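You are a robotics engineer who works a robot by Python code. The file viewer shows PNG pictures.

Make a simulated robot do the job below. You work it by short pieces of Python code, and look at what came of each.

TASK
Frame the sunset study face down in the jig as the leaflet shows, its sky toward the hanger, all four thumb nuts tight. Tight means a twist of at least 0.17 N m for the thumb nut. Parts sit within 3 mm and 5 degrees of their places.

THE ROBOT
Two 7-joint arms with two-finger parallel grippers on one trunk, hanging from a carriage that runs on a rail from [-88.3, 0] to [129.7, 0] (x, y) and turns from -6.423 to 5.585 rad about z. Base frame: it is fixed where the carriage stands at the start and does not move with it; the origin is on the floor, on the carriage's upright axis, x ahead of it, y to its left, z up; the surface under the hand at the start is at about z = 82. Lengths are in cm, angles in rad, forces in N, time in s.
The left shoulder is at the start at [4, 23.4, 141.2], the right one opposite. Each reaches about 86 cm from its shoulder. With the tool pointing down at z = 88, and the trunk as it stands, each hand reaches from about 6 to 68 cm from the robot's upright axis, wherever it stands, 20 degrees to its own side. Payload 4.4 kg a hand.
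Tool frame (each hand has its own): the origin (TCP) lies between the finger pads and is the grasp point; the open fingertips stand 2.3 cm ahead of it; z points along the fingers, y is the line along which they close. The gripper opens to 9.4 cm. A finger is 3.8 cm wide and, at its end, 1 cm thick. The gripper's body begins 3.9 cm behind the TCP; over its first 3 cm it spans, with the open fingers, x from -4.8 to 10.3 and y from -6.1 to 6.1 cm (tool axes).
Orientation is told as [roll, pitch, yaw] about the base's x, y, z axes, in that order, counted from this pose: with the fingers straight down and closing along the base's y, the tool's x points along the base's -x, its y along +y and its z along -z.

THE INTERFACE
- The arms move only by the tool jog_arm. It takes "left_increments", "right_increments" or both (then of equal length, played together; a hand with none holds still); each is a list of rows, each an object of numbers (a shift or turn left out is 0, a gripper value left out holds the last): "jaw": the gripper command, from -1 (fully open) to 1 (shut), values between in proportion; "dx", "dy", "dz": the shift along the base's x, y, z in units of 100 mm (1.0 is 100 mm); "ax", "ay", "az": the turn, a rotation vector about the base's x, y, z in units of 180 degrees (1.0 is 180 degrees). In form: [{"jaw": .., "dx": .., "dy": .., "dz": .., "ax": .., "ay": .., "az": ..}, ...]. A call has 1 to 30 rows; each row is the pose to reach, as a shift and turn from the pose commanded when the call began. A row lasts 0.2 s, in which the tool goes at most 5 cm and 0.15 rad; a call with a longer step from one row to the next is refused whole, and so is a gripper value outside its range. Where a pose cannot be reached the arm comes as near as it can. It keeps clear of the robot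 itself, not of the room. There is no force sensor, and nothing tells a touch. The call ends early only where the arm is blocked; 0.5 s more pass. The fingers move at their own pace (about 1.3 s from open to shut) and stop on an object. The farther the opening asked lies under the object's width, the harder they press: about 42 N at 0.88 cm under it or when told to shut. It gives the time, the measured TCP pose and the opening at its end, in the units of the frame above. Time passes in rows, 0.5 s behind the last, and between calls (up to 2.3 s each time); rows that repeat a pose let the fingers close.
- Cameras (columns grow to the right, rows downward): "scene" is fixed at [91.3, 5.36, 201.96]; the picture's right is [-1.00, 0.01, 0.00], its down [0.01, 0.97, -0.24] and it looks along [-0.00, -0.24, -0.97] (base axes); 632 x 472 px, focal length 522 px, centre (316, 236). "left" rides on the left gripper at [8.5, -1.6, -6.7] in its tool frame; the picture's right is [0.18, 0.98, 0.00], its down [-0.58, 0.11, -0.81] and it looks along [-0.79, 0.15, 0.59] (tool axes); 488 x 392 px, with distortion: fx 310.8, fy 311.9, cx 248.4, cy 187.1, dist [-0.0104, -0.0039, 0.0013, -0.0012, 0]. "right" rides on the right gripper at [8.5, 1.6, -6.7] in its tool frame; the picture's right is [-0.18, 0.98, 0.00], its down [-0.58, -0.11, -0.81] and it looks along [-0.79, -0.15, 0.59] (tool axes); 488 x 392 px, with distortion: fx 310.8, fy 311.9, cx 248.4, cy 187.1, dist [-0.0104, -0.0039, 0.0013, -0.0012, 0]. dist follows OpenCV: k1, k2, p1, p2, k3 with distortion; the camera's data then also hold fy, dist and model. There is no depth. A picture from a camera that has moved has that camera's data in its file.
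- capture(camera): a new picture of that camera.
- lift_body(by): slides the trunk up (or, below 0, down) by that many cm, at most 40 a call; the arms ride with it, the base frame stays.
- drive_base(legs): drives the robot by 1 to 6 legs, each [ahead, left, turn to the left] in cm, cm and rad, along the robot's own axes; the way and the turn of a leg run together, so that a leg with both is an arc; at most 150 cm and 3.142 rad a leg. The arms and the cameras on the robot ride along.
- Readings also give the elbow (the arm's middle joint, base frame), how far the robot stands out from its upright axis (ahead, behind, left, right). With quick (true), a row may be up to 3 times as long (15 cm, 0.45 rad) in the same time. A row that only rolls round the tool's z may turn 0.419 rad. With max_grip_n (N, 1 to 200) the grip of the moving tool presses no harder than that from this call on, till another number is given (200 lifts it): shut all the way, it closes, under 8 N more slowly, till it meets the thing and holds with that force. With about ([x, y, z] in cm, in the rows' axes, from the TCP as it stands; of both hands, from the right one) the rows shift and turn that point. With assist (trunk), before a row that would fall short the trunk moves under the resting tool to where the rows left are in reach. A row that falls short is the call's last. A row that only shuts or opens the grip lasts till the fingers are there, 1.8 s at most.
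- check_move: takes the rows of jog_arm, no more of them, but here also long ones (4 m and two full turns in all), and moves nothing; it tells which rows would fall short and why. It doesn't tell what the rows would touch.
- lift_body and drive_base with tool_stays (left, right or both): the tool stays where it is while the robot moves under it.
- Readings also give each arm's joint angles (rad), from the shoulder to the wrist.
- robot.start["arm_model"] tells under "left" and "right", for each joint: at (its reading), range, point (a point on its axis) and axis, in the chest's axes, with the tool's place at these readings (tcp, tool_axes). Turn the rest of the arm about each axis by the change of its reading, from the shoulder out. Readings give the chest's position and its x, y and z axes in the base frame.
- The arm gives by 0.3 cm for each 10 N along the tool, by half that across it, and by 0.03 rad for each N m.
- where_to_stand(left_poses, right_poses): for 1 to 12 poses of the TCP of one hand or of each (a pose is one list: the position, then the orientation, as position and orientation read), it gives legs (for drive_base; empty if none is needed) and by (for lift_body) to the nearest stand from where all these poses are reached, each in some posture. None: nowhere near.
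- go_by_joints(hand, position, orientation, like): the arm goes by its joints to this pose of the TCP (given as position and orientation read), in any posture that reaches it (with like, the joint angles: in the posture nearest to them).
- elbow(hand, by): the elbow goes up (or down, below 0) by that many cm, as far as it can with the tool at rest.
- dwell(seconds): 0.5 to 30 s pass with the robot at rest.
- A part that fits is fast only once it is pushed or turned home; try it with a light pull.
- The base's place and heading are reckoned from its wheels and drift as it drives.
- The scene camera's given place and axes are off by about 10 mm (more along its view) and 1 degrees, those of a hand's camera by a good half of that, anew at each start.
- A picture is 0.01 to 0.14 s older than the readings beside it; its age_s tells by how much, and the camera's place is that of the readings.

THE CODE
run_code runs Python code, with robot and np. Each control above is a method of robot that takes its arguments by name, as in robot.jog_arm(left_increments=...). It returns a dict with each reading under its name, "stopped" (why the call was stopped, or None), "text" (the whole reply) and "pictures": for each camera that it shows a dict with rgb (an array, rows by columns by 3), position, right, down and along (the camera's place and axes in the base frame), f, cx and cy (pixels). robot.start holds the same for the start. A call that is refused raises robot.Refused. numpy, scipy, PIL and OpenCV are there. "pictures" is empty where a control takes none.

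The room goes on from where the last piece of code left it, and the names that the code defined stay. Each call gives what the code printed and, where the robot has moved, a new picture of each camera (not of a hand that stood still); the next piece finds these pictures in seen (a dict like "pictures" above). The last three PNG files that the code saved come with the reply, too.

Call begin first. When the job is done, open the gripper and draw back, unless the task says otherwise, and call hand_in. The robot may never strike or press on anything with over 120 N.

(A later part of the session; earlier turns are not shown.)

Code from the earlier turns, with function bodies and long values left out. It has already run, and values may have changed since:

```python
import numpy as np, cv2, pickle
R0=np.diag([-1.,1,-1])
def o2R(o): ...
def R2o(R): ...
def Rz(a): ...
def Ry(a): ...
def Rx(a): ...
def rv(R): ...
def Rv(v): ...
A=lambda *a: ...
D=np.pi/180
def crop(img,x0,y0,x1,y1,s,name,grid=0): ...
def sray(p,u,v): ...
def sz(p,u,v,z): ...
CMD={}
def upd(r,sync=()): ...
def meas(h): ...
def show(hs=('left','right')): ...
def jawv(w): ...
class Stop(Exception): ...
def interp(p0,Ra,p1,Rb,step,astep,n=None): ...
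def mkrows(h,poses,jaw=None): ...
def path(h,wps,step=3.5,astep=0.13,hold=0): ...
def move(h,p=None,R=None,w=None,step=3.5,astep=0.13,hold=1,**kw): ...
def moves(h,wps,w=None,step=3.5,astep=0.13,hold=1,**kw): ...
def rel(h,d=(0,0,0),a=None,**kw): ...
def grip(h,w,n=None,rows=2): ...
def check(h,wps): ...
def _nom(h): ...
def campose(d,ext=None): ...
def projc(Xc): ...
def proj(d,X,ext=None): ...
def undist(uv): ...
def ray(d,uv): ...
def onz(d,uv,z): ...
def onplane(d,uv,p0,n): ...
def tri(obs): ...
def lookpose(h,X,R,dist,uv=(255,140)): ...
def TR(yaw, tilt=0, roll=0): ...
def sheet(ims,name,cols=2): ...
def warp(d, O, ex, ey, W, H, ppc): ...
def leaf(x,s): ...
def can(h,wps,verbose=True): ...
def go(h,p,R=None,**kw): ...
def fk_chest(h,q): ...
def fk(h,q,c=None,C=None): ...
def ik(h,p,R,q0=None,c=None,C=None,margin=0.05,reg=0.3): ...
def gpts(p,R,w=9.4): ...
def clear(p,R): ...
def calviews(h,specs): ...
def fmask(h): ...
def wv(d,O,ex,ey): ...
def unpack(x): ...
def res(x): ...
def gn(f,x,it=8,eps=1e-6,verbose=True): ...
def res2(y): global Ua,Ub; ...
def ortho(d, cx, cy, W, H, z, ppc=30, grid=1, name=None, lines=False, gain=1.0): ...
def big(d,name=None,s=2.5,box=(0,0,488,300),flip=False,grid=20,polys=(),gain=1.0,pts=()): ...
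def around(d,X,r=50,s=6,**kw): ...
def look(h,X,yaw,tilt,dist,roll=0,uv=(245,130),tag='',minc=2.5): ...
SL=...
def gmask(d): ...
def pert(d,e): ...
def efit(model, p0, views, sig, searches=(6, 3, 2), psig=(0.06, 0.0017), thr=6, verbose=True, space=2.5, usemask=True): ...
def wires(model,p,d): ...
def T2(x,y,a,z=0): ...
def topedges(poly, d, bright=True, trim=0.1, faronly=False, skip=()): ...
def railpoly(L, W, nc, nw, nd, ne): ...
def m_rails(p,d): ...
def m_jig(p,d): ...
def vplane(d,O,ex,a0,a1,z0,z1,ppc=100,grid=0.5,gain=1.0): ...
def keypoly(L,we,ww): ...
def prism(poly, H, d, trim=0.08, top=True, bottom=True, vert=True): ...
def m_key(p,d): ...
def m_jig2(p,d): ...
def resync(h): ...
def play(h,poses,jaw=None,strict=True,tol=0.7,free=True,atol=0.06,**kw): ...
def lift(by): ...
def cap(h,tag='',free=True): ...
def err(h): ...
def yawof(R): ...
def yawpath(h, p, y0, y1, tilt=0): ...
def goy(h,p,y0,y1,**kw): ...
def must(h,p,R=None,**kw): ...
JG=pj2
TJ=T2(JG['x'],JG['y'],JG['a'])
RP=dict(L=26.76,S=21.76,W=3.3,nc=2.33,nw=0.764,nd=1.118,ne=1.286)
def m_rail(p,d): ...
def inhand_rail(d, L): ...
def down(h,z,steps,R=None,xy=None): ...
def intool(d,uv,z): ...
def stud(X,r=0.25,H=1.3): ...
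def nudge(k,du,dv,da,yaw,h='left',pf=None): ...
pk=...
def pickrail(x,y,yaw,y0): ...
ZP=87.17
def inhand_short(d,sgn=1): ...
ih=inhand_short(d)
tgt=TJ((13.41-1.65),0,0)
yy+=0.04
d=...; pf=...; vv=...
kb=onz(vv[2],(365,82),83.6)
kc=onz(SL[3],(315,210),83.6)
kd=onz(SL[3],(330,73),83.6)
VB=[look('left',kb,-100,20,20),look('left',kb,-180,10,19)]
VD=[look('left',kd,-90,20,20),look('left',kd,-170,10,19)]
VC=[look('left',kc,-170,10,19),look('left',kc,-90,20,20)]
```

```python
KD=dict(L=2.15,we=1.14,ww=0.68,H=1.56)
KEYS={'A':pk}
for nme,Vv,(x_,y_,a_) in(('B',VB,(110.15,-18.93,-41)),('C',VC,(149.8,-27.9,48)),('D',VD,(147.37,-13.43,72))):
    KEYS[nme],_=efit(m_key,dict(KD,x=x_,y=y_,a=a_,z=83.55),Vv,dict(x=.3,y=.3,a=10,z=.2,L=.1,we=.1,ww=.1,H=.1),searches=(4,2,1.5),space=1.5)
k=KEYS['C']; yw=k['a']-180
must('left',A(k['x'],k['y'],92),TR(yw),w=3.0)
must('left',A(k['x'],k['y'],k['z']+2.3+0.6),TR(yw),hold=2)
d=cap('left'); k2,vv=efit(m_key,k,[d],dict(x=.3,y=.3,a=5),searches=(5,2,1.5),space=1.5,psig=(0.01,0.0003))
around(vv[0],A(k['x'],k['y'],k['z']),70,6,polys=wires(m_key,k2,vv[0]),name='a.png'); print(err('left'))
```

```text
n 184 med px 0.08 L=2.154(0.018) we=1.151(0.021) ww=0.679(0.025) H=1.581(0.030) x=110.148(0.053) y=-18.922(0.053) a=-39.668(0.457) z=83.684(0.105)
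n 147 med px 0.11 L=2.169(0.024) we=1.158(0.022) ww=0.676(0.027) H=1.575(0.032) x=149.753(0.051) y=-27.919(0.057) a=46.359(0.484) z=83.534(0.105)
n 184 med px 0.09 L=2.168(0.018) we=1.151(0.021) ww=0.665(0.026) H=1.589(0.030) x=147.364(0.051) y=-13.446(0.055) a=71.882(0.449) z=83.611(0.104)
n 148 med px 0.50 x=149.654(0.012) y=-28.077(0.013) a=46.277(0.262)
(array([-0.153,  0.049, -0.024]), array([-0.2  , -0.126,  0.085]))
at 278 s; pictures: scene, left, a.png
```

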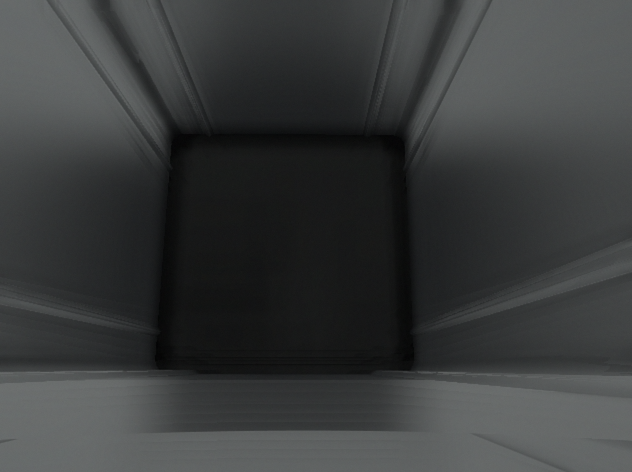

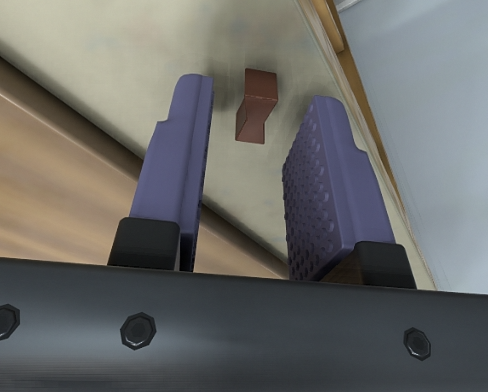

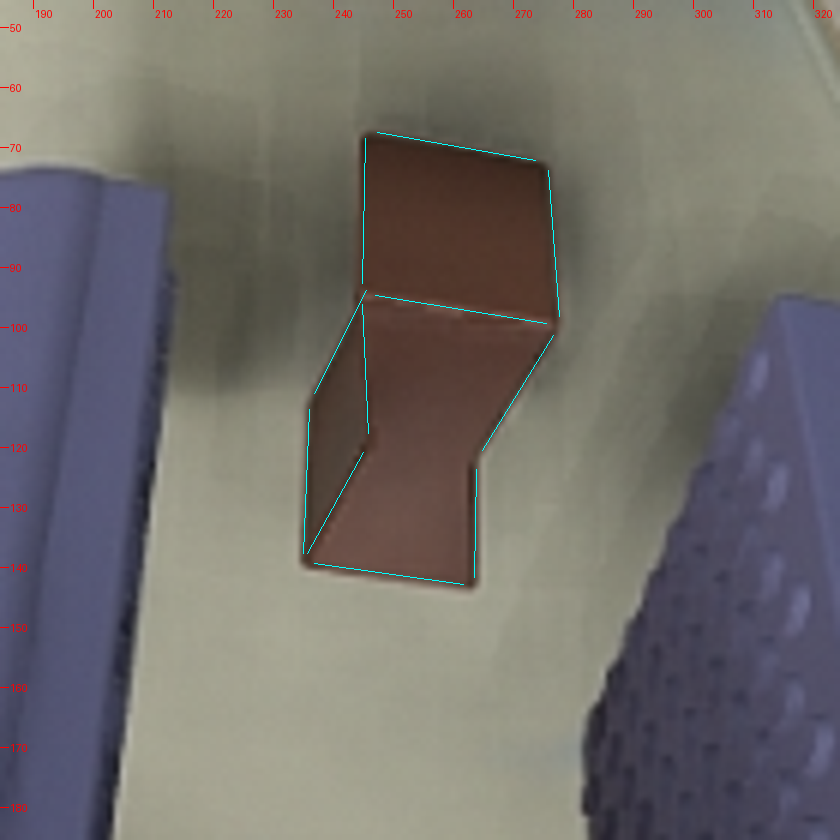

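```python
ka,_=efit(m_key,dict(k2,z=83.62),[d]+VC,dict(x=.3,y=.3,a=5,z=.15,L=.1,we=.1,ww=.1,H=.1),searches=(3,2,1.5),space=1.5)
KD=dict(L=2.18,we=1.16,ww=0.67,H=1.6)
def m_keyh(p,d):
    Rl=d['R']@R0; Rk=Rz(p['a']*D)@Ry(p['b']*D); T=lambda q: d['t']+Rl@(A(p['u'],p['v'],-p['z'])+Rk@q)
    return prism([T(q) for q in keypoly(KD['L'],KD['we'],KD['ww'])],KD['H'],d)
def keyinhand(d,p0=None,sr=(5,2,1.5)):
    p0=p0 or dict(u=0,v=-0.03,z=1.78,a=0,b=0)
    p,_=efit(m_keyh,p0,[d],dict(u=.3,v=.2,z=.15,a=3,b=2),searches=sr,psig=(1e-4,1e-6),space=1.2,usemask=False); return p
must('left',A(ka['x'],ka['y'],ka['z']+2.3-0.52),TR(yw),hold=2,step=1)
d=cap('left'); ih=keyinhand(d)
print('w',grip('left',0,n=25),err('left')); rel('left',(0,0,4),step=1.5)
d1=cap('left'); ih1=keyinhand(d1,ih,(3,1.5))
sheet([around(x_,x_['t']+A(0,0,-2.5),60,6,polys=wires(m_keyh,p_,x_),gain=1.4) for x_,p_ in((d,ih),(d1,ih1))],'a.png')
```

```text
n 306 med px 0.14 L=2.179(0.017) we=1.162(0.011) ww=0.688(0.017) H=1.528(0.019) x=149.758(0.042) y=-27.904(0.050) a=46.665(0.212) z=83.665(0.078)
n 185 med px 0.29 u=0.089(0.022) v=-0.014(0.006) z=1.854(0.026) a=-0.280(0.224) b=-1.541(0.292)
w 1.12 (array([ 0.082,  0.054, -0.045]), array([-0.241, -0.087,  0.085]))
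n 160 med px 0.49 u=0.215(0.026) v=0.020(0.007) z=1.968(0.030) a=-2.299(0.310) b=-0.435(0.333)
at 282 s; pictures: scene, left, a.png
```

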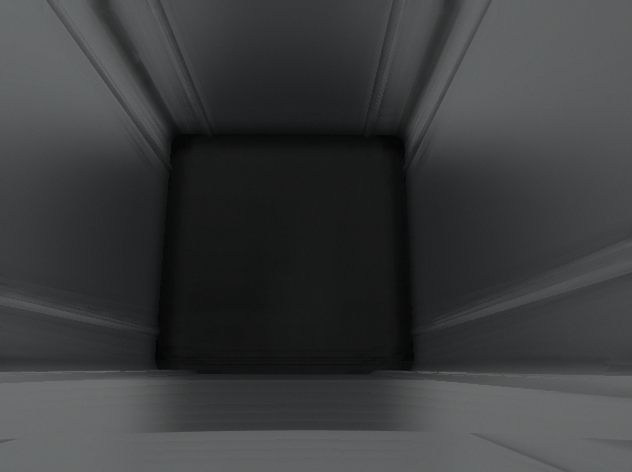

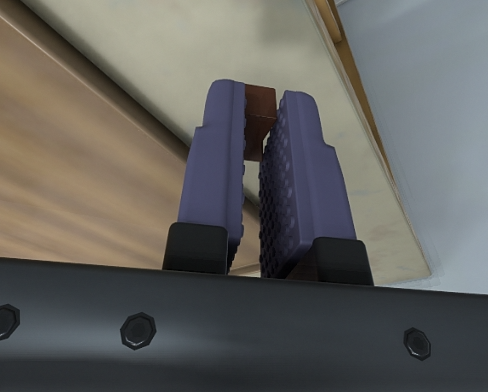

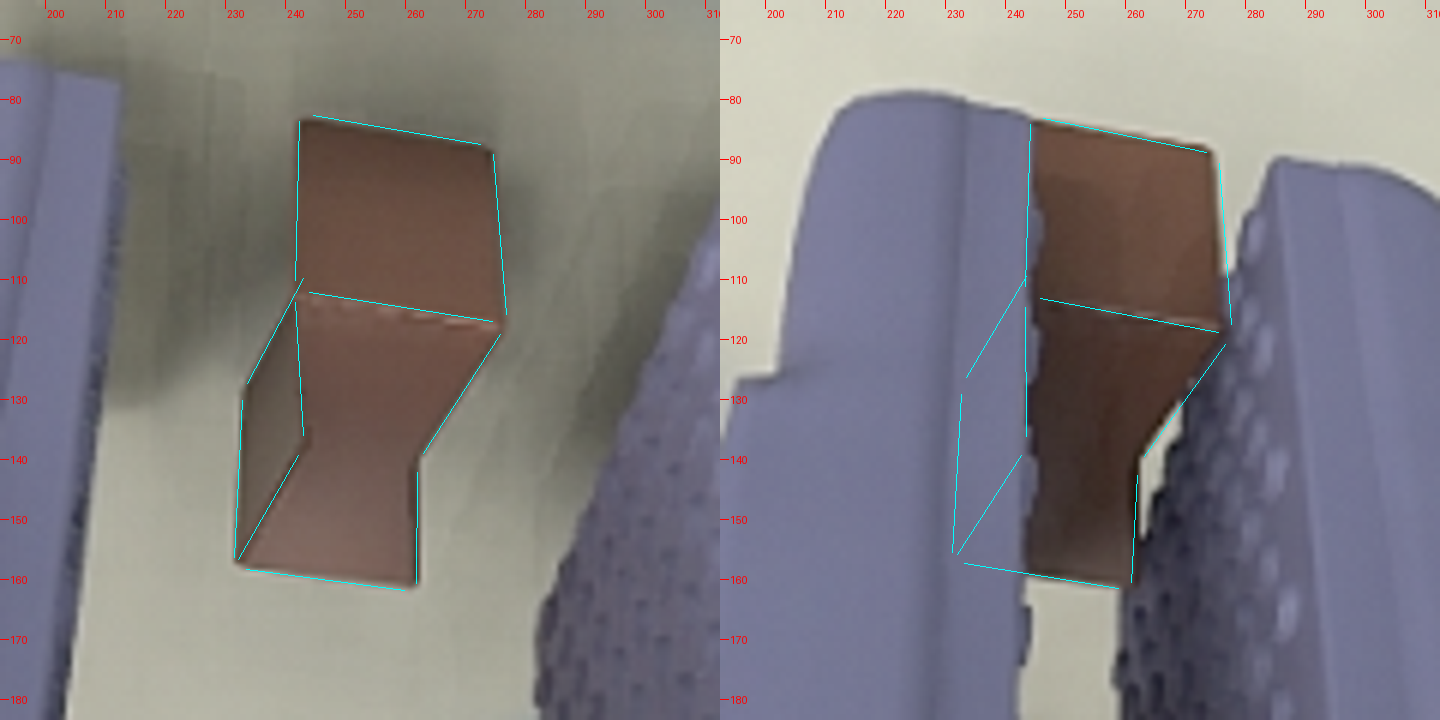

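```python
def keyinhand2(d):
    p,_=efit(m_keyh,dict(u=0,v=-0.03,z=1.78,a=0,b=0),[d],dict(u=.3,v=.2,z=.03,a=1),searches=(5,2,1.5),psig=(1e-4,1e-6),space=1.2,usemask=False); return p
ih=keyinhand2(d)
ZR=86.46
def slot(su,sv):
    a,b=('L' if su>0 else 'R'),('N' if sv>0 else 'F'); out=[]
    for k in(a,b):
        T=T2(*TJ(pf[k+'u'],pf[k+'v'],0)[:2],JG['a']+pf[k+'a'],ZR); Lh=(pf['L'] if k in'NF' else pf['S'])/2; s=RP['nc']/2**.5
        c=[T(Lh-s,s,0),T(-Lh+s,s,0)]; out.append(min(c,key=lambda q:np.linalg.norm(q-TJ(su*12,sv*9,ZR))))
    return (out[0]+out[1])/2,out[0]-out[1]
for su in(1,-1):
    for sv in(1,-1): print(su,sv,slot(su,sv))
def m_slot(p,d):
    T=T2(p['x'],p['y'],p['a'],p['z']); poly=[T(q) for q in keypoly(p['L'],p['we'],p['ww'])]
    out=topedges(poly,d,bright=False,trim=0.15)
    s=p['side']; tip=T(0,s*p['nc'],0); e1=T(1,s*(p['nc']-1),0)-tip; e2=T(-1,s*(p['nc']-1),0)-tip
    for e,o in((e1,-e2),(e2,-e1)): out.append((tip+e*0.2,tip+e*3,-o,True))
    return out
def seeslot(su,sv,d,free=True):
    c,_=slot(su,sv); a=-45*su*sv; side=np.sign(A(su,sv,0)@Rz(a*D)[:,1])
    p0=dict(x=c[0],y=c[1],z=ZR,a=a,L=2.28,we=1.29,ww=0.77,nc=2.34,side=side)
    sg=dict(x=.3,y=.3,a=1.5,z=.04)
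    if free: sg.update(L=.1,we=.1,ww=.1,nc=.1)
    p,vv=efit(m_slot,p0,[d],sg,searches=(5,2.5,1.5),space=1.2,psig=(1e-4,1e-6)); return p
c,_=slot(1,-1)
must('left',A(135,-25,93),TR(-135)); must('left',A(c[0],c[1],93),TR(-135))
ZK=ZR+1.78+1.58   # TCP height with the key's foot on the rail's top
must('left',A(c[0],c[1],ZK+2.2),TR(-135),hold=2)
d2=cap('left'); ps=seeslot(1,-1,d2); print(d2['t'],CMD['left'][0],err('left'))
around(d2,c,70,6,polys=wires(m_slot,ps,d2),name='a.png')
```

```text
n 187 med px 0.32 u=0.080(0.018) v=-0.022(0.005) z=1.812(0.020) a=0.054(0.201)
1 1 (array([102.378, -13.127,  86.46 ]), array([ 0.028, -0.026,  0.   ]))
1 -1 (array([102.334, -31.64 ,  86.46 ]), array([0.037, 0.11 , 0.   ]))
-1 1 (array([ 78.901, -13.136,  86.46 ]), array([-0.048, -0.007,  0.   ]))
-1 -1 (array([ 78.871, -31.605,  86.46 ]), array([-0.011,  0.041,  0.   ]))
n 97 med px 0.06 x=102.404(0.023) y=-31.571(0.030) z=86.455(0.040) a=44.856(0.277) L=2.196(0.057) we=1.283(0.028) ww=0.781(0.027) nc=2.296(0.029)
[102.328 -31.62   92.056] [102.334 -31.64   92.02 ] (array([-0.014,  0.05 ,  0.09 ]), array([-0.04 , -0.122,  0.068]))
at 287 s; pictures: scene, left, a.png
```

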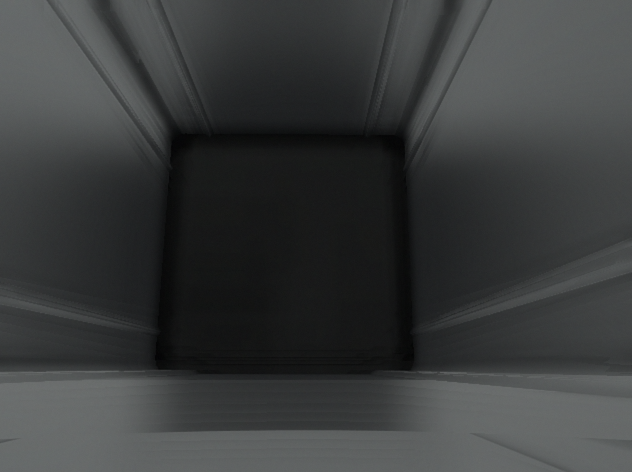

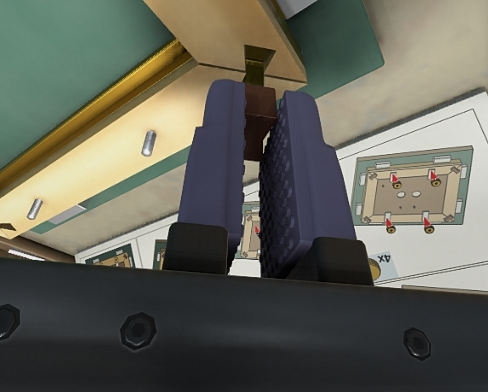

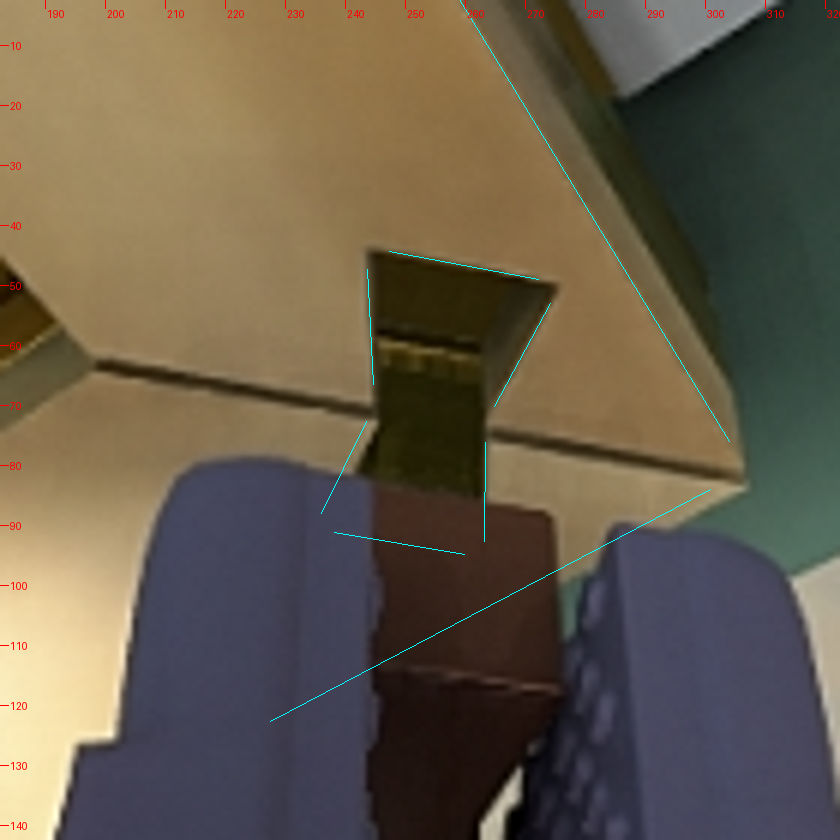

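```python
xy=A(102.42,-31.62)
down('left',ZK,(0.8,0.15),xy=xy); d3=cap('left')
down('left',ZK,(-0.15,-0.4)); d4=cap('left',free=False)
sheet([big(x_,s=6,box=(200,50,320,170),grid=10,gain=1.5) for x_ in(d3,d4)],'a.png')
```

```text
0.8 [-0.01 -0.02  0.01] [-0.04  -0.122  0.068] 1.11
0.15 [ 0.04  0.01 -0.03] [-0.041  0.04   0.068] 1.11
-0.15 [ 0.11 -0.06  0.03] [ 0.041 -0.04   0.068] 1.11
-0.4 [ 0.12 -0.03 -0.03] [-0.04  -0.122  0.068] 1.11
at 290 s; pictures: scene, left, a.png
```

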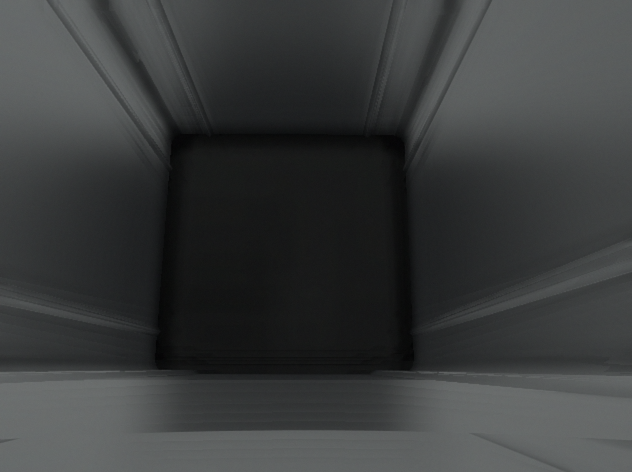

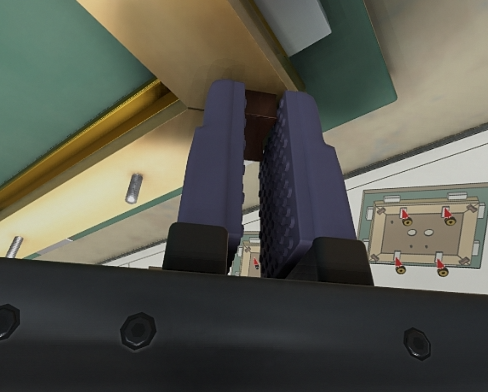

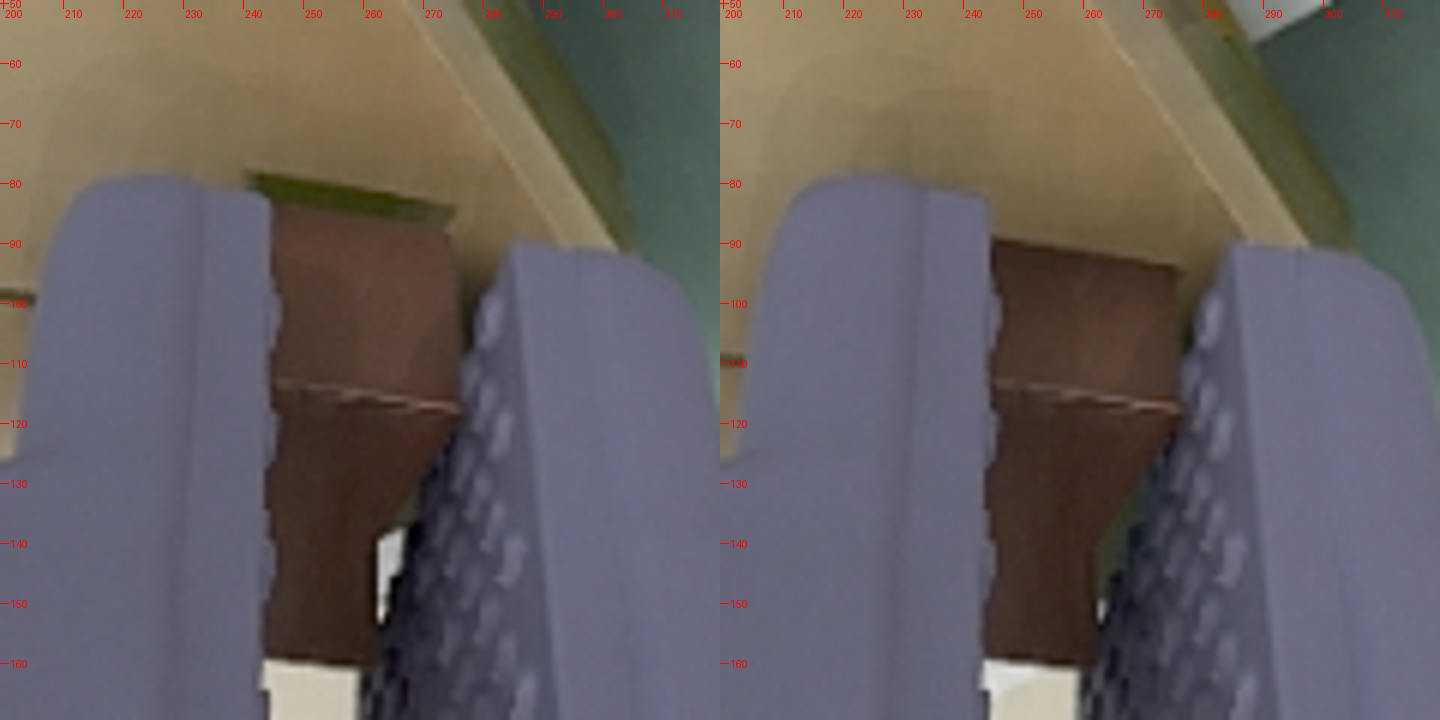

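```python
down('left',ZK,(-0.7,-0.9,-1.05,-1.2,-1.35)); d5=cap('left',free=False)
sheet([big(x_,s=6,box=(200,50,320,170),grid=10,gain=1.5) for x_ in(d4,d5)],'a.png')
```

```text
-0.7 [-0.04  0.01  0.04] [-0.041  0.04   0.068] 1.11
-0.9 [ 0.01 -0.08  0.03] [-0.041  0.04   0.068] 1.11
-1.05 [-0.03  0.01  0.16] [ 0.041 -0.04   0.068] 1.11
-1.2 [ 0.1  -0.1   0.18] [-0.04  -0.122  0.068] 1.11
-1.35 [ 0.09 -0.12  0.33] [ 0.041 -0.04   0.068] 1.11
at 294 s; pictures: scene, left, a.png
```

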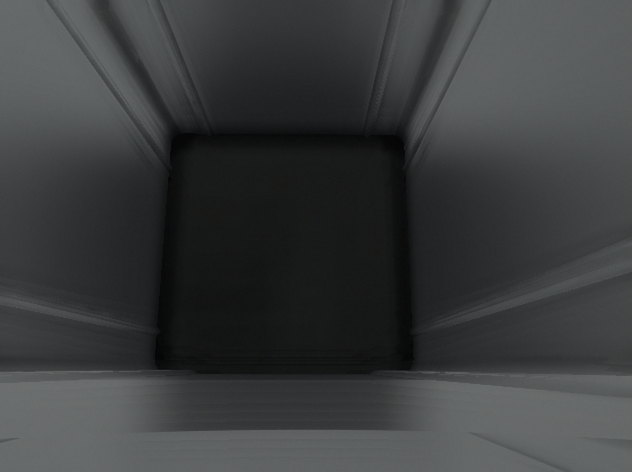

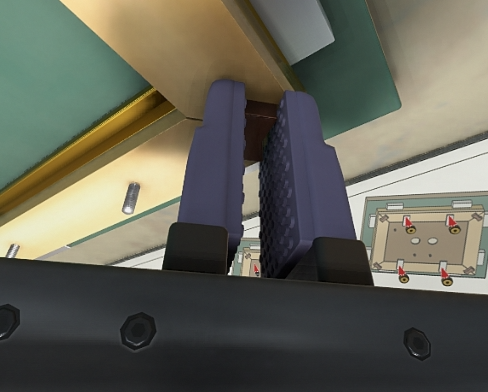

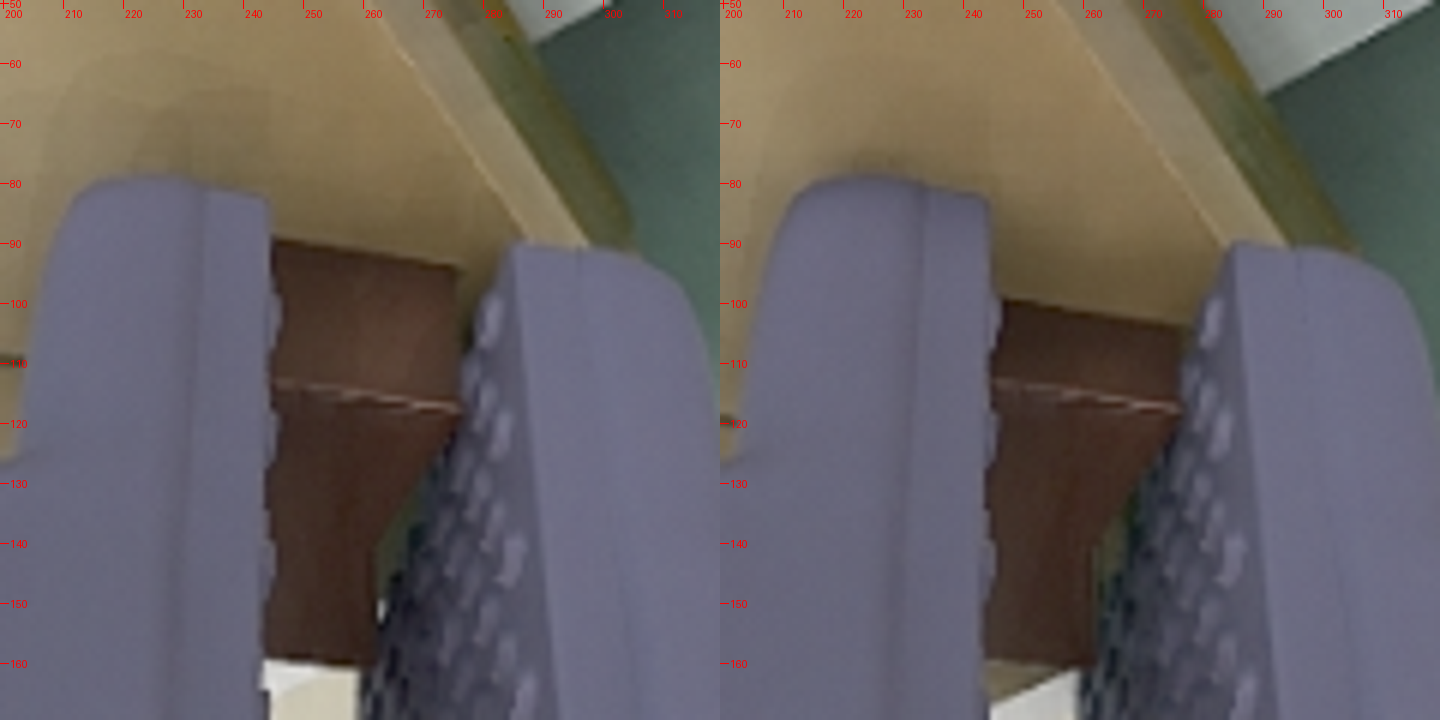

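```python
rel('left',(0,0,0.33),free=False); grip('left',2.6); rel('left',(0,0,1.6),step=1)
d6=cap('left'); grip('left',0.0,n=25)
ZT=ZR+0.6+2.3
down('left',ZT,(0.2,0.0,-0.2,-0.4,-0.65)); rel('left',(0,0,1.7),free=False,step=1); grip('left',2.6); 
d7=cap('left'); print(d6['t'],d7['t'])
sheet([big(x_,s=6,box=(200,30,320,170),grid=10,gain=1.5) for x_ in(d6,d7)],'a.png')
```

```text
0.2 [0.01 0.06 0.03] [-0.04  -0.122  0.068] 0.02
0.0 [ 0.17  0.03 -0.06] [-0.04  -0.122  0.068] 0.02
-0.2 [0.17 0.02 0.09] [ 0.041 -0.04   0.068] 0.02
-0.4 [-0.03 -0.08  0.39] [ 0.041 -0.04   0.068] 0.02
-0.65 [-0.03 -0.09  0.64] [0.122 0.041 0.068] 0.02
[102.42  -31.636  90.38 ] [102.436 -31.668  90.438]
at 304 s; pictures: scene, left, a.png
```

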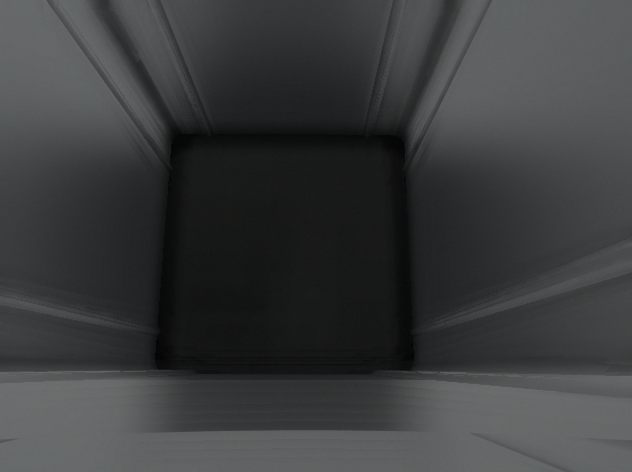

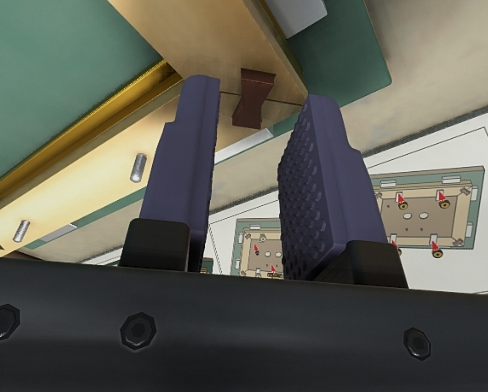

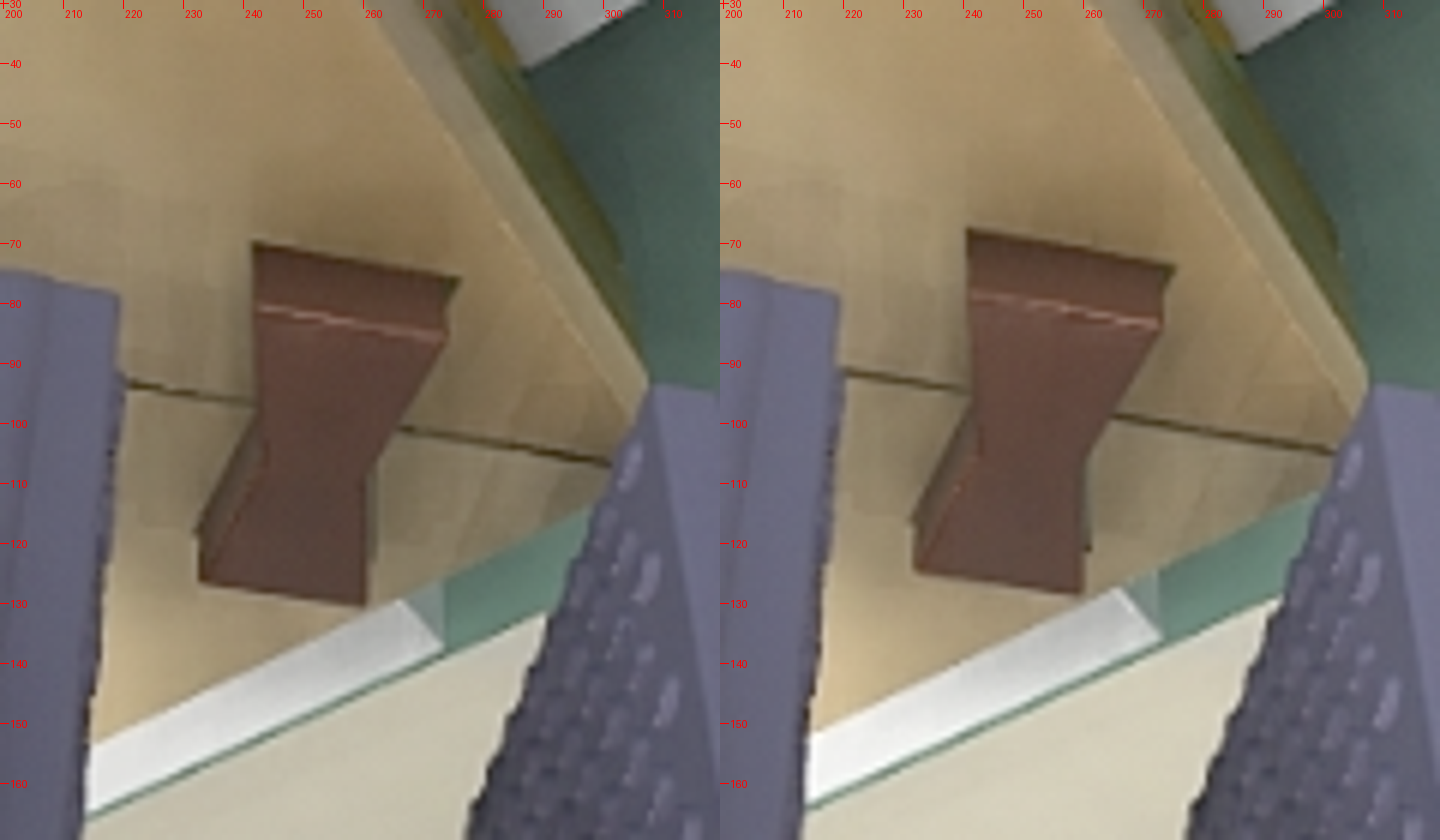

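```python
def pickkey(k,yw,y0,zt,w=2.6):
    goy('left',A(k['x'],k['y'],93),y0,yw,w=w)
    must('left',A(k['x'],k['y'],zt+2.3+0.6),TR(yw),hold=2,step=2.5)
    d=cap('left'); k2,vv=efit(m_key,dict(k,z=zt,**KD),[d],dict(x=.3,y=.3,a=5,z=.03),searches=(5,2,1.5),space=1.5,psig=(0.01,0.0003))
    assert np.hypot(k2['x']-k['x'],k2['y']-k['y'])<0.35
    must('left',A(k2['x'],k2['y'],zt+2.3-0.52),TR(yw),hold=2,step=1)
    d=cap('left'); ih=keyinhand2(d)
    print('w',grip('left',0,n=25),err('left')); rel('left',(0,0,4),step=1.5); d1=cap('left')
    return ih,[around(x_,x_['t']+A(0,0,-2.5),55,5,polys=wires(m_keyh,ih,x_),gain=1.4) for x_ in(d,d1)]
def keyover(su,sv,yw,y0,ih):
    c,dd=slot(su,sv); p=CMD['left'][0]
    must('left',A(p[0],p[1],94)); goy('left',A(c[0],c[1],94),y0,yw)
    must('left',A(c[0],c[1],ZK+2.2),TR(yw),hold=2)
    d=cap('left'); ps=seeslot(su,sv,d); f=Rz(yw*D)[:,0]; l=Rz(yw*D)[:,1]
    cc=A(ps['x'],ps['y'],ZR)+f*(1.15-ps['L']/2)-(d['t']-CMD['left'][0])*A(1,1,0)
    xy=(cc-f*ih['u']-l*ih['v'])[:2]; print('slot',c,cc,'xy',xy)
    im=around(d,c,55,5,polys=wires(m_slot,ps,d),gain=1.3)
    down('left',ZK,(0.8,0.15),xy=xy); d3=cap('left')
    down('left',ZK,(-0.15,-0.4)); d4=cap('left',free=False)
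    return [im]+[big(x_,s=5,box=(200,50,310,160),grid=10,gain=1.5) for x_ in(d3,d4)]
def keyhome():
    down('left',ZK,(-0.7,-1.0,-1.3)); e=err('left')[0][2]
    if e>0.5: print('not down'); return None
    rel('left',(0,0,0.3),free=False); grip('left',2.4); rel('left',(0,0,1.3),step=1); grip('left',0.0,n=25)
    down('left',ZT,(0.0,-0.65)); rel('left',(0,0,1.7),free=False,step=1); grip('left',2.6); d=cap('left'); rel('left',(0,0,3.5))
    return big(d,s=5,box=(200,40,310,150),grid=10,gain=1.5)
rel('left',(0,0,3.5))
ih,ims=pickkey(KEYS['D'],KEYS['D']['a']-180,-135,83.63)
ims+=keyover(-1,1,-135,-108,ih); sheet(ims,'a.png',3)
```

```text
n 146 med px 0.28 x=147.445(0.011) y=-13.475(0.023) a=71.785(0.245) z=83.621(0.024)
n 183 med px 0.30 u=-0.051(0.020) v=-0.042(0.005) z=1.787(0.021) a=-0.128(0.213)
w 1.12 (array([-0.025, -0.025,  0.06 ]), array([-0.29 ,  0.035, -0.171]))
n 92 med px 0.09 x=78.908(0.018) y=-13.117(0.024) z=86.460(0.040) a=44.722(0.259) L=2.282(0.033) we=1.289(0.030) ww=0.747(0.028) nc=2.365(0.018)
slot [ 78.901 -13.136  86.46 ] [ 78.886 -13.094  86.46 ] xy [ 78.879 -13.159]
0.8 [ 0.091 -0.051 -0.01 ] [ 0.122  0.121 -0.275] 1.11
0.15 [ 0.001 -0.041  0.05 ] [ 0.122  0.121 -0.275] 1.11
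-0.15 [-0.019 -0.131  0.03 ] [ 0.122  0.121 -0.275] 1.11
-0.4 [ 0.011 -0.001 -0.02 ] [ 0.122  0.121 -0.275] 1.11
at 323 s; pictures: scene, left, a.png
```

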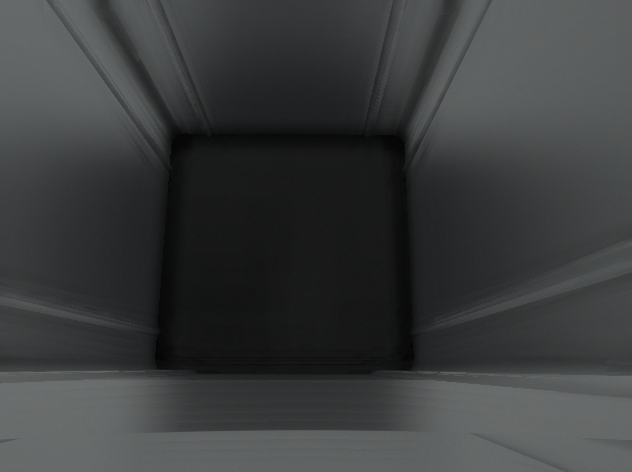

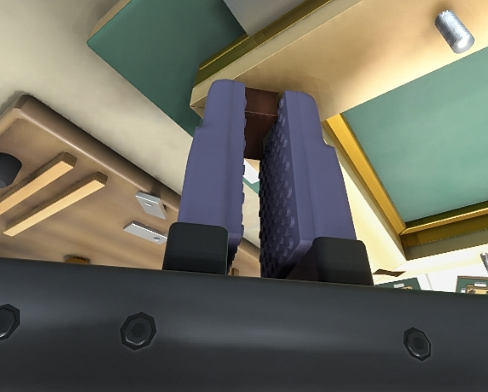

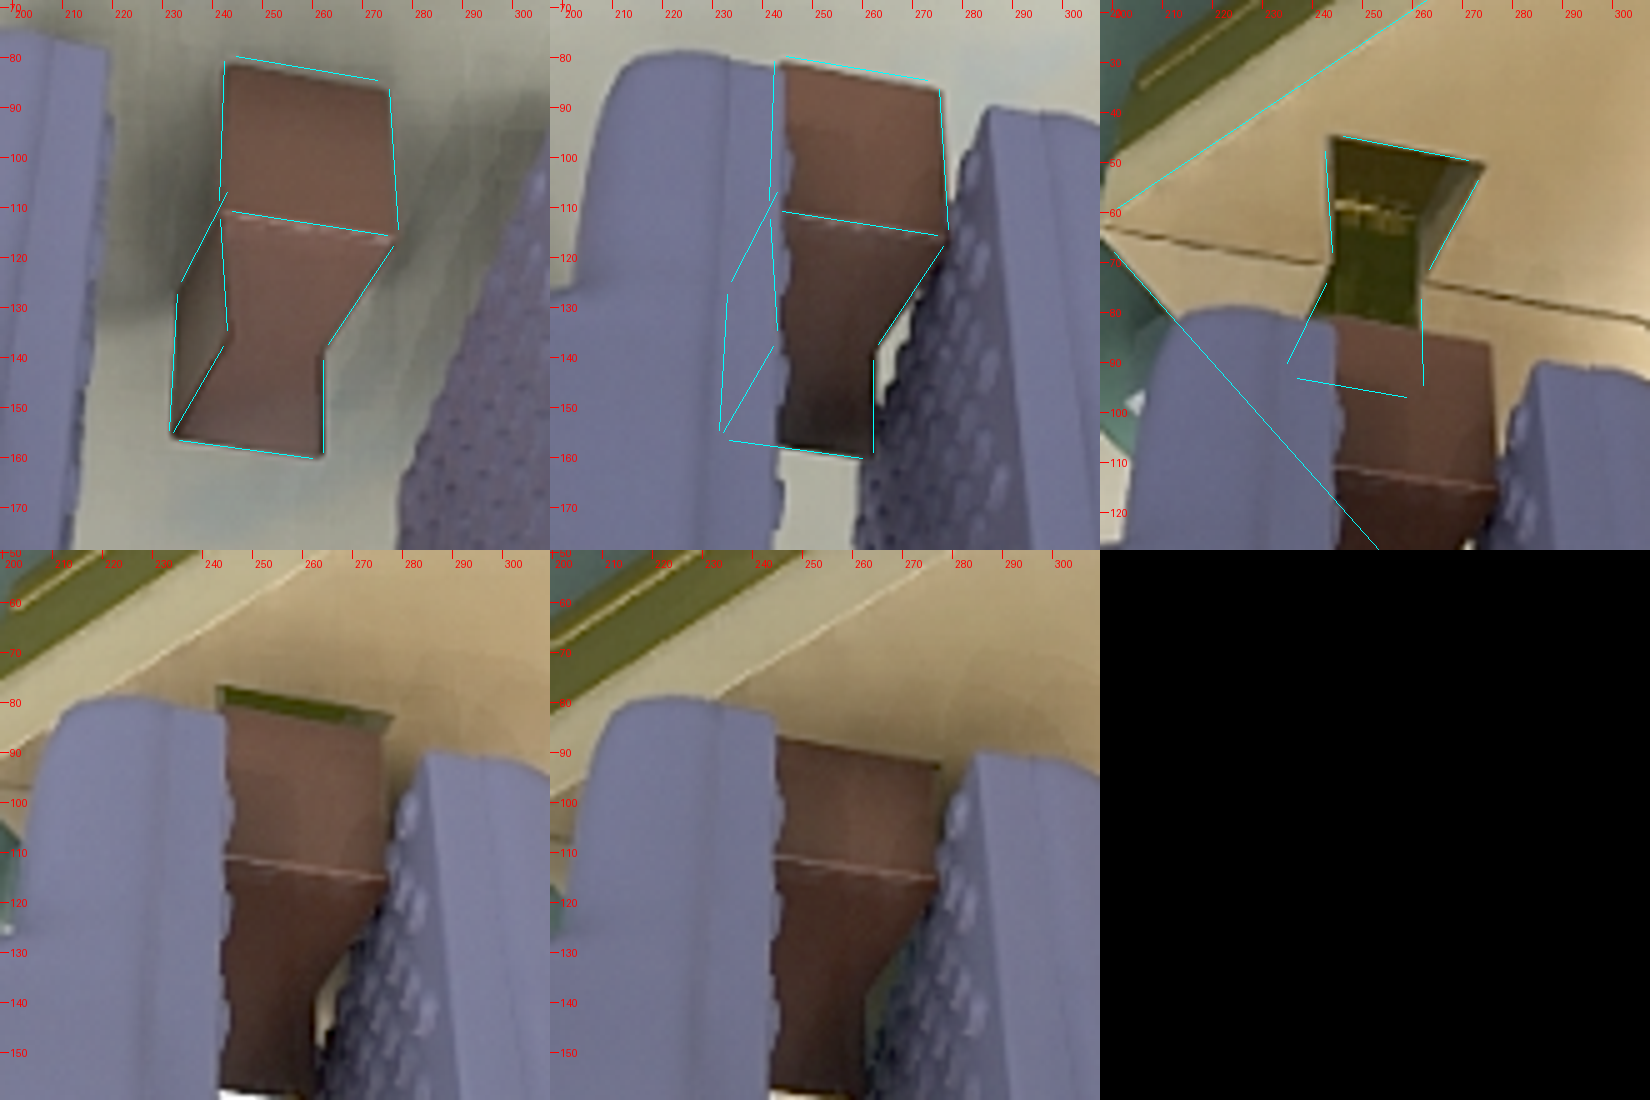

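```python
im0=keyhome(); assert im0 is not None
ih,ims=pickkey(KEYS['A'],KEYS['A']['a']-180,-135,84.19)
ims+=keyover(-1,-1,-225,-195,ih); sheet([im0]+ims,'a.png',3)
```

```text
-0.7 [0.001 0.009 0.05 ] [ 0.122  0.121 -0.275] 1.11
-1.0 [ 0.001  0.059 -0.07 ] [ 0.081  0.081 -0.275] 1.11
-1.3 [ 0.021 -0.101  0.19 ] [ 0.041  0.121 -0.275] 1.11
0.0 [-0.019  0.029  0.03 ] [ 0.122  0.121 -0.275] 0.0
-0.65 [0.031 0.119 0.55 ] [ 0.122  0.121 -0.275] 0.0
n 101 med px 0.29 x=134.480(0.025) y=-16.493(0.011) a=-14.337(0.286) z=84.165(0.025)
n 99 med px 0.12 u=-0.147(0.028) v=-0.049(0.007) z=1.783(0.026) a=0.635(0.326)
w 1.13 (array([-0.02 , -0.087, -0.1  ]), array([ 0.185,  0.247, -0.232]))
n 97 med px 0.11 x=78.947(0.027) y=-31.618(0.022) z=86.467(0.040) a=-45.316(0.304) L=2.238(0.047) we=1.290(0.029) ww=0.752(0.030) nc=2.598(0.025)
slot [ 78.871 -31.605  86.46 ] [ 78.961 -31.646  86.46 ] xy [ 78.823 -31.577]
0.8 [-0.003  0.027  0.03 ] [-0.122 -0.04  -0.183] 1.12
0.15 [ 0.007 -0.053 -0.06 ] [-0.041 -0.121 -0.183] 1.12
-0.15 [-0.153 -0.063  0.02 ] [-0.041 -0.121 -0.183] 1.12
-0.4 [-0.093  0.007 -0.1  ] [-0.041 -0.121 -0.183] 1.08
at 353 s; pictures: scene, left, a.png
```

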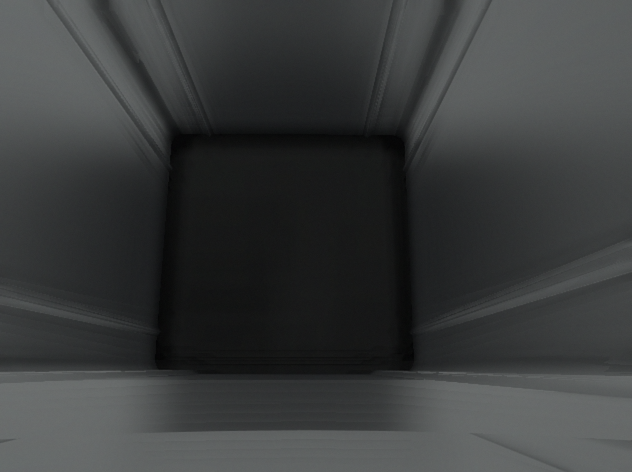

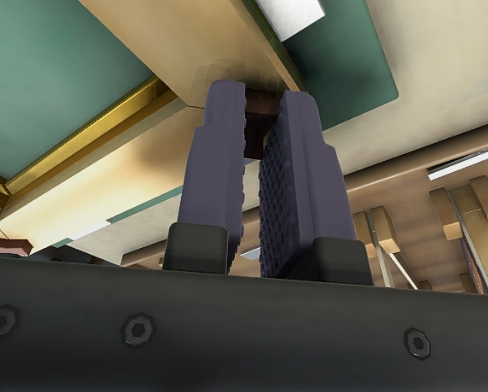

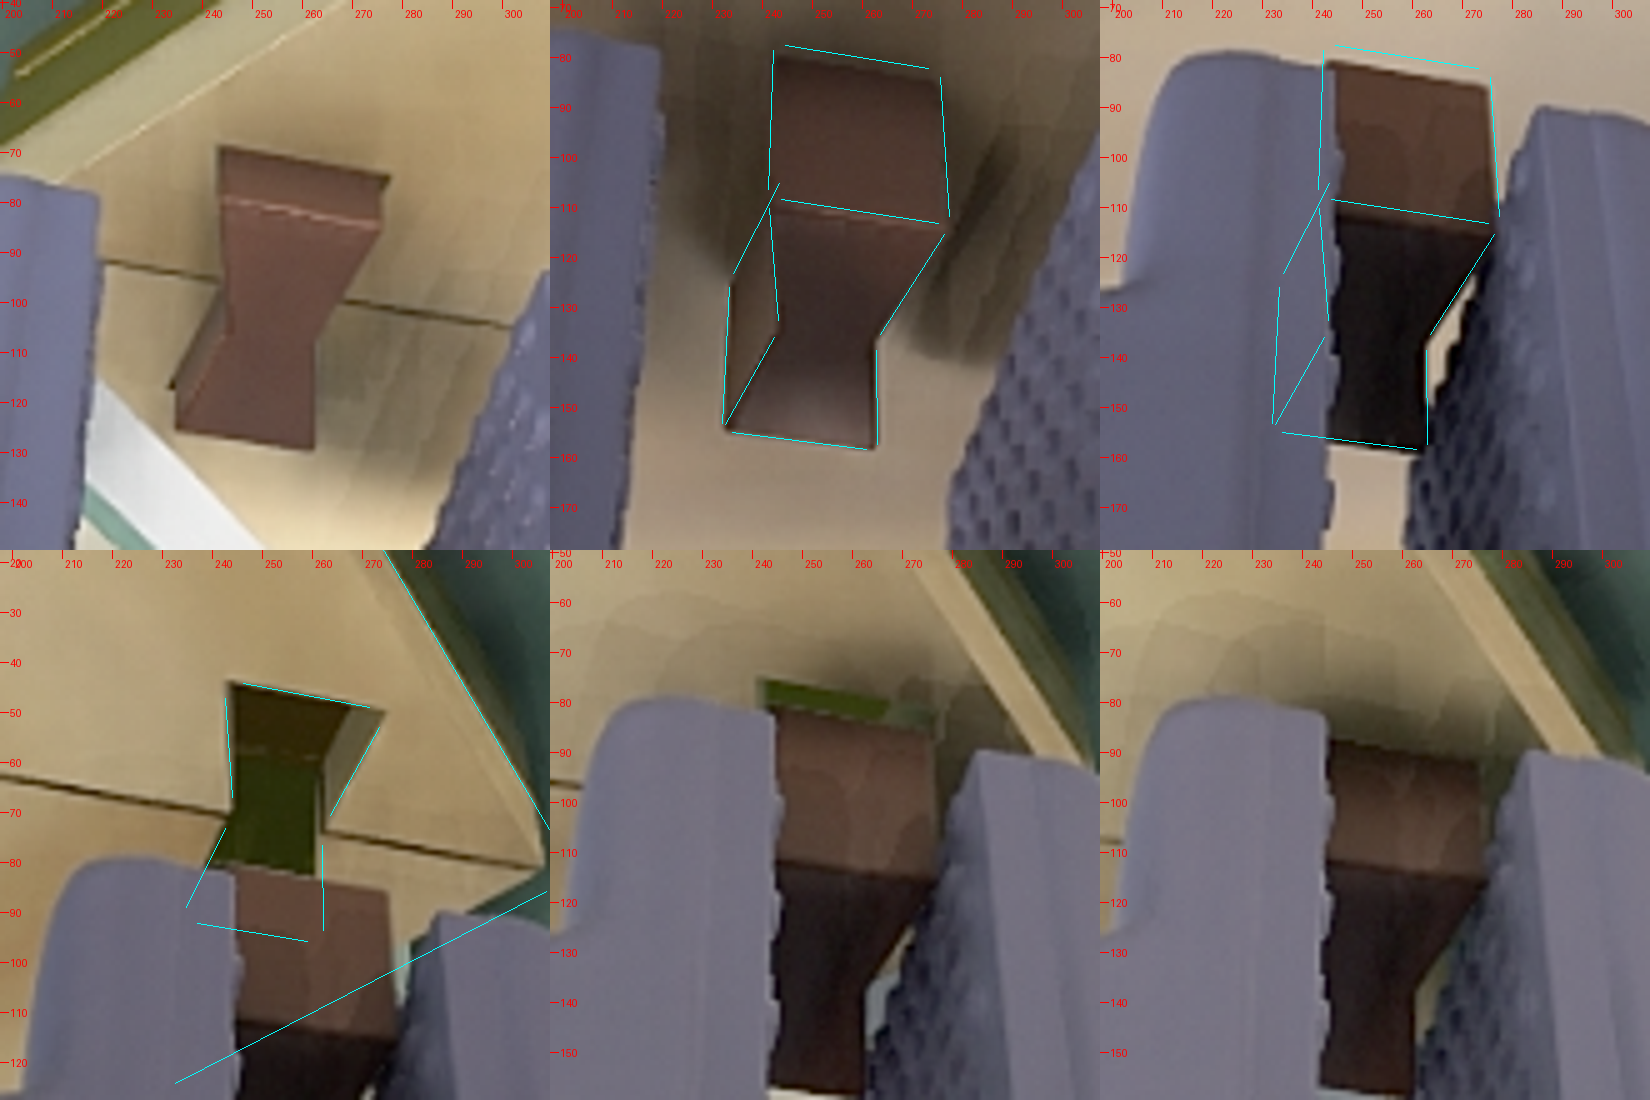

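```python
im0=keyhome(); assert im0 is not None
ih,ims=pickkey(KEYS['B'],KEYS['B']['a']-180,-225,83.63,w=2.0)
ims+=keyover(1,1,-225,-220,ih); sheet([im0]+ims,'a.png',3)
```

```text
-0.7 [ 0.007 -0.093 -0.13 ] [-0.041 -0.121 -0.183] 1.08
-1.0 [0.047 0.007 0.08 ] [-0.041 -0.121 -0.183] 1.08
-1.3 [ 0.027 -0.013  0.37 ] [ 0.081 -0.162 -0.24 ] 1.08
0.0 [-0.003 -0.113  0.11 ] [-0.081 -0.162 -0.126] 0.0
-0.65 [ 0.067 -0.083  0.58 ] [-0.041 -0.284 -0.125] 0.0
n 109 med px 0.20 x=110.106(0.020) y=-18.862(0.014) a=-39.322(0.318) z=83.586(0.023)
n 121 med px 0.28 u=-0.009(0.022) v=0.019(0.005) z=1.816(0.022) a=0.070(0.239)
w 1.13 (array([-0.066, -0.068, -0.05 ]), array([-0.052,  0.117,  0.1  ]))
n 103 med px 0.09 x=102.439(0.024) y=-13.082(0.017) z=86.461(0.040) a=-45.471(0.244) L=2.314(0.029) we=1.266(0.028) ww=0.743(0.026) nc=2.358(0.016)
slot [102.378 -13.127  86.46 ] [102.475 -13.153  86.46 ] xy [102.482 -13.133]
0.8 [-0.092  0.063  0.05 ] [-0.    -0.081 -0.183] 1.12
0.15 [ 0.008 -0.107  0.1  ] [ 0.081 -0.162 -0.183] 1.12
-0.15 [-0.162 -0.067  0.12 ] [ 0.04  -0.203 -0.183] 1.12
-0.4 [-0.042  0.103  0.18 ] [ 0.121 -0.122 -0.068] 1.12
at 381 s; pictures: scene, left, a.png
```

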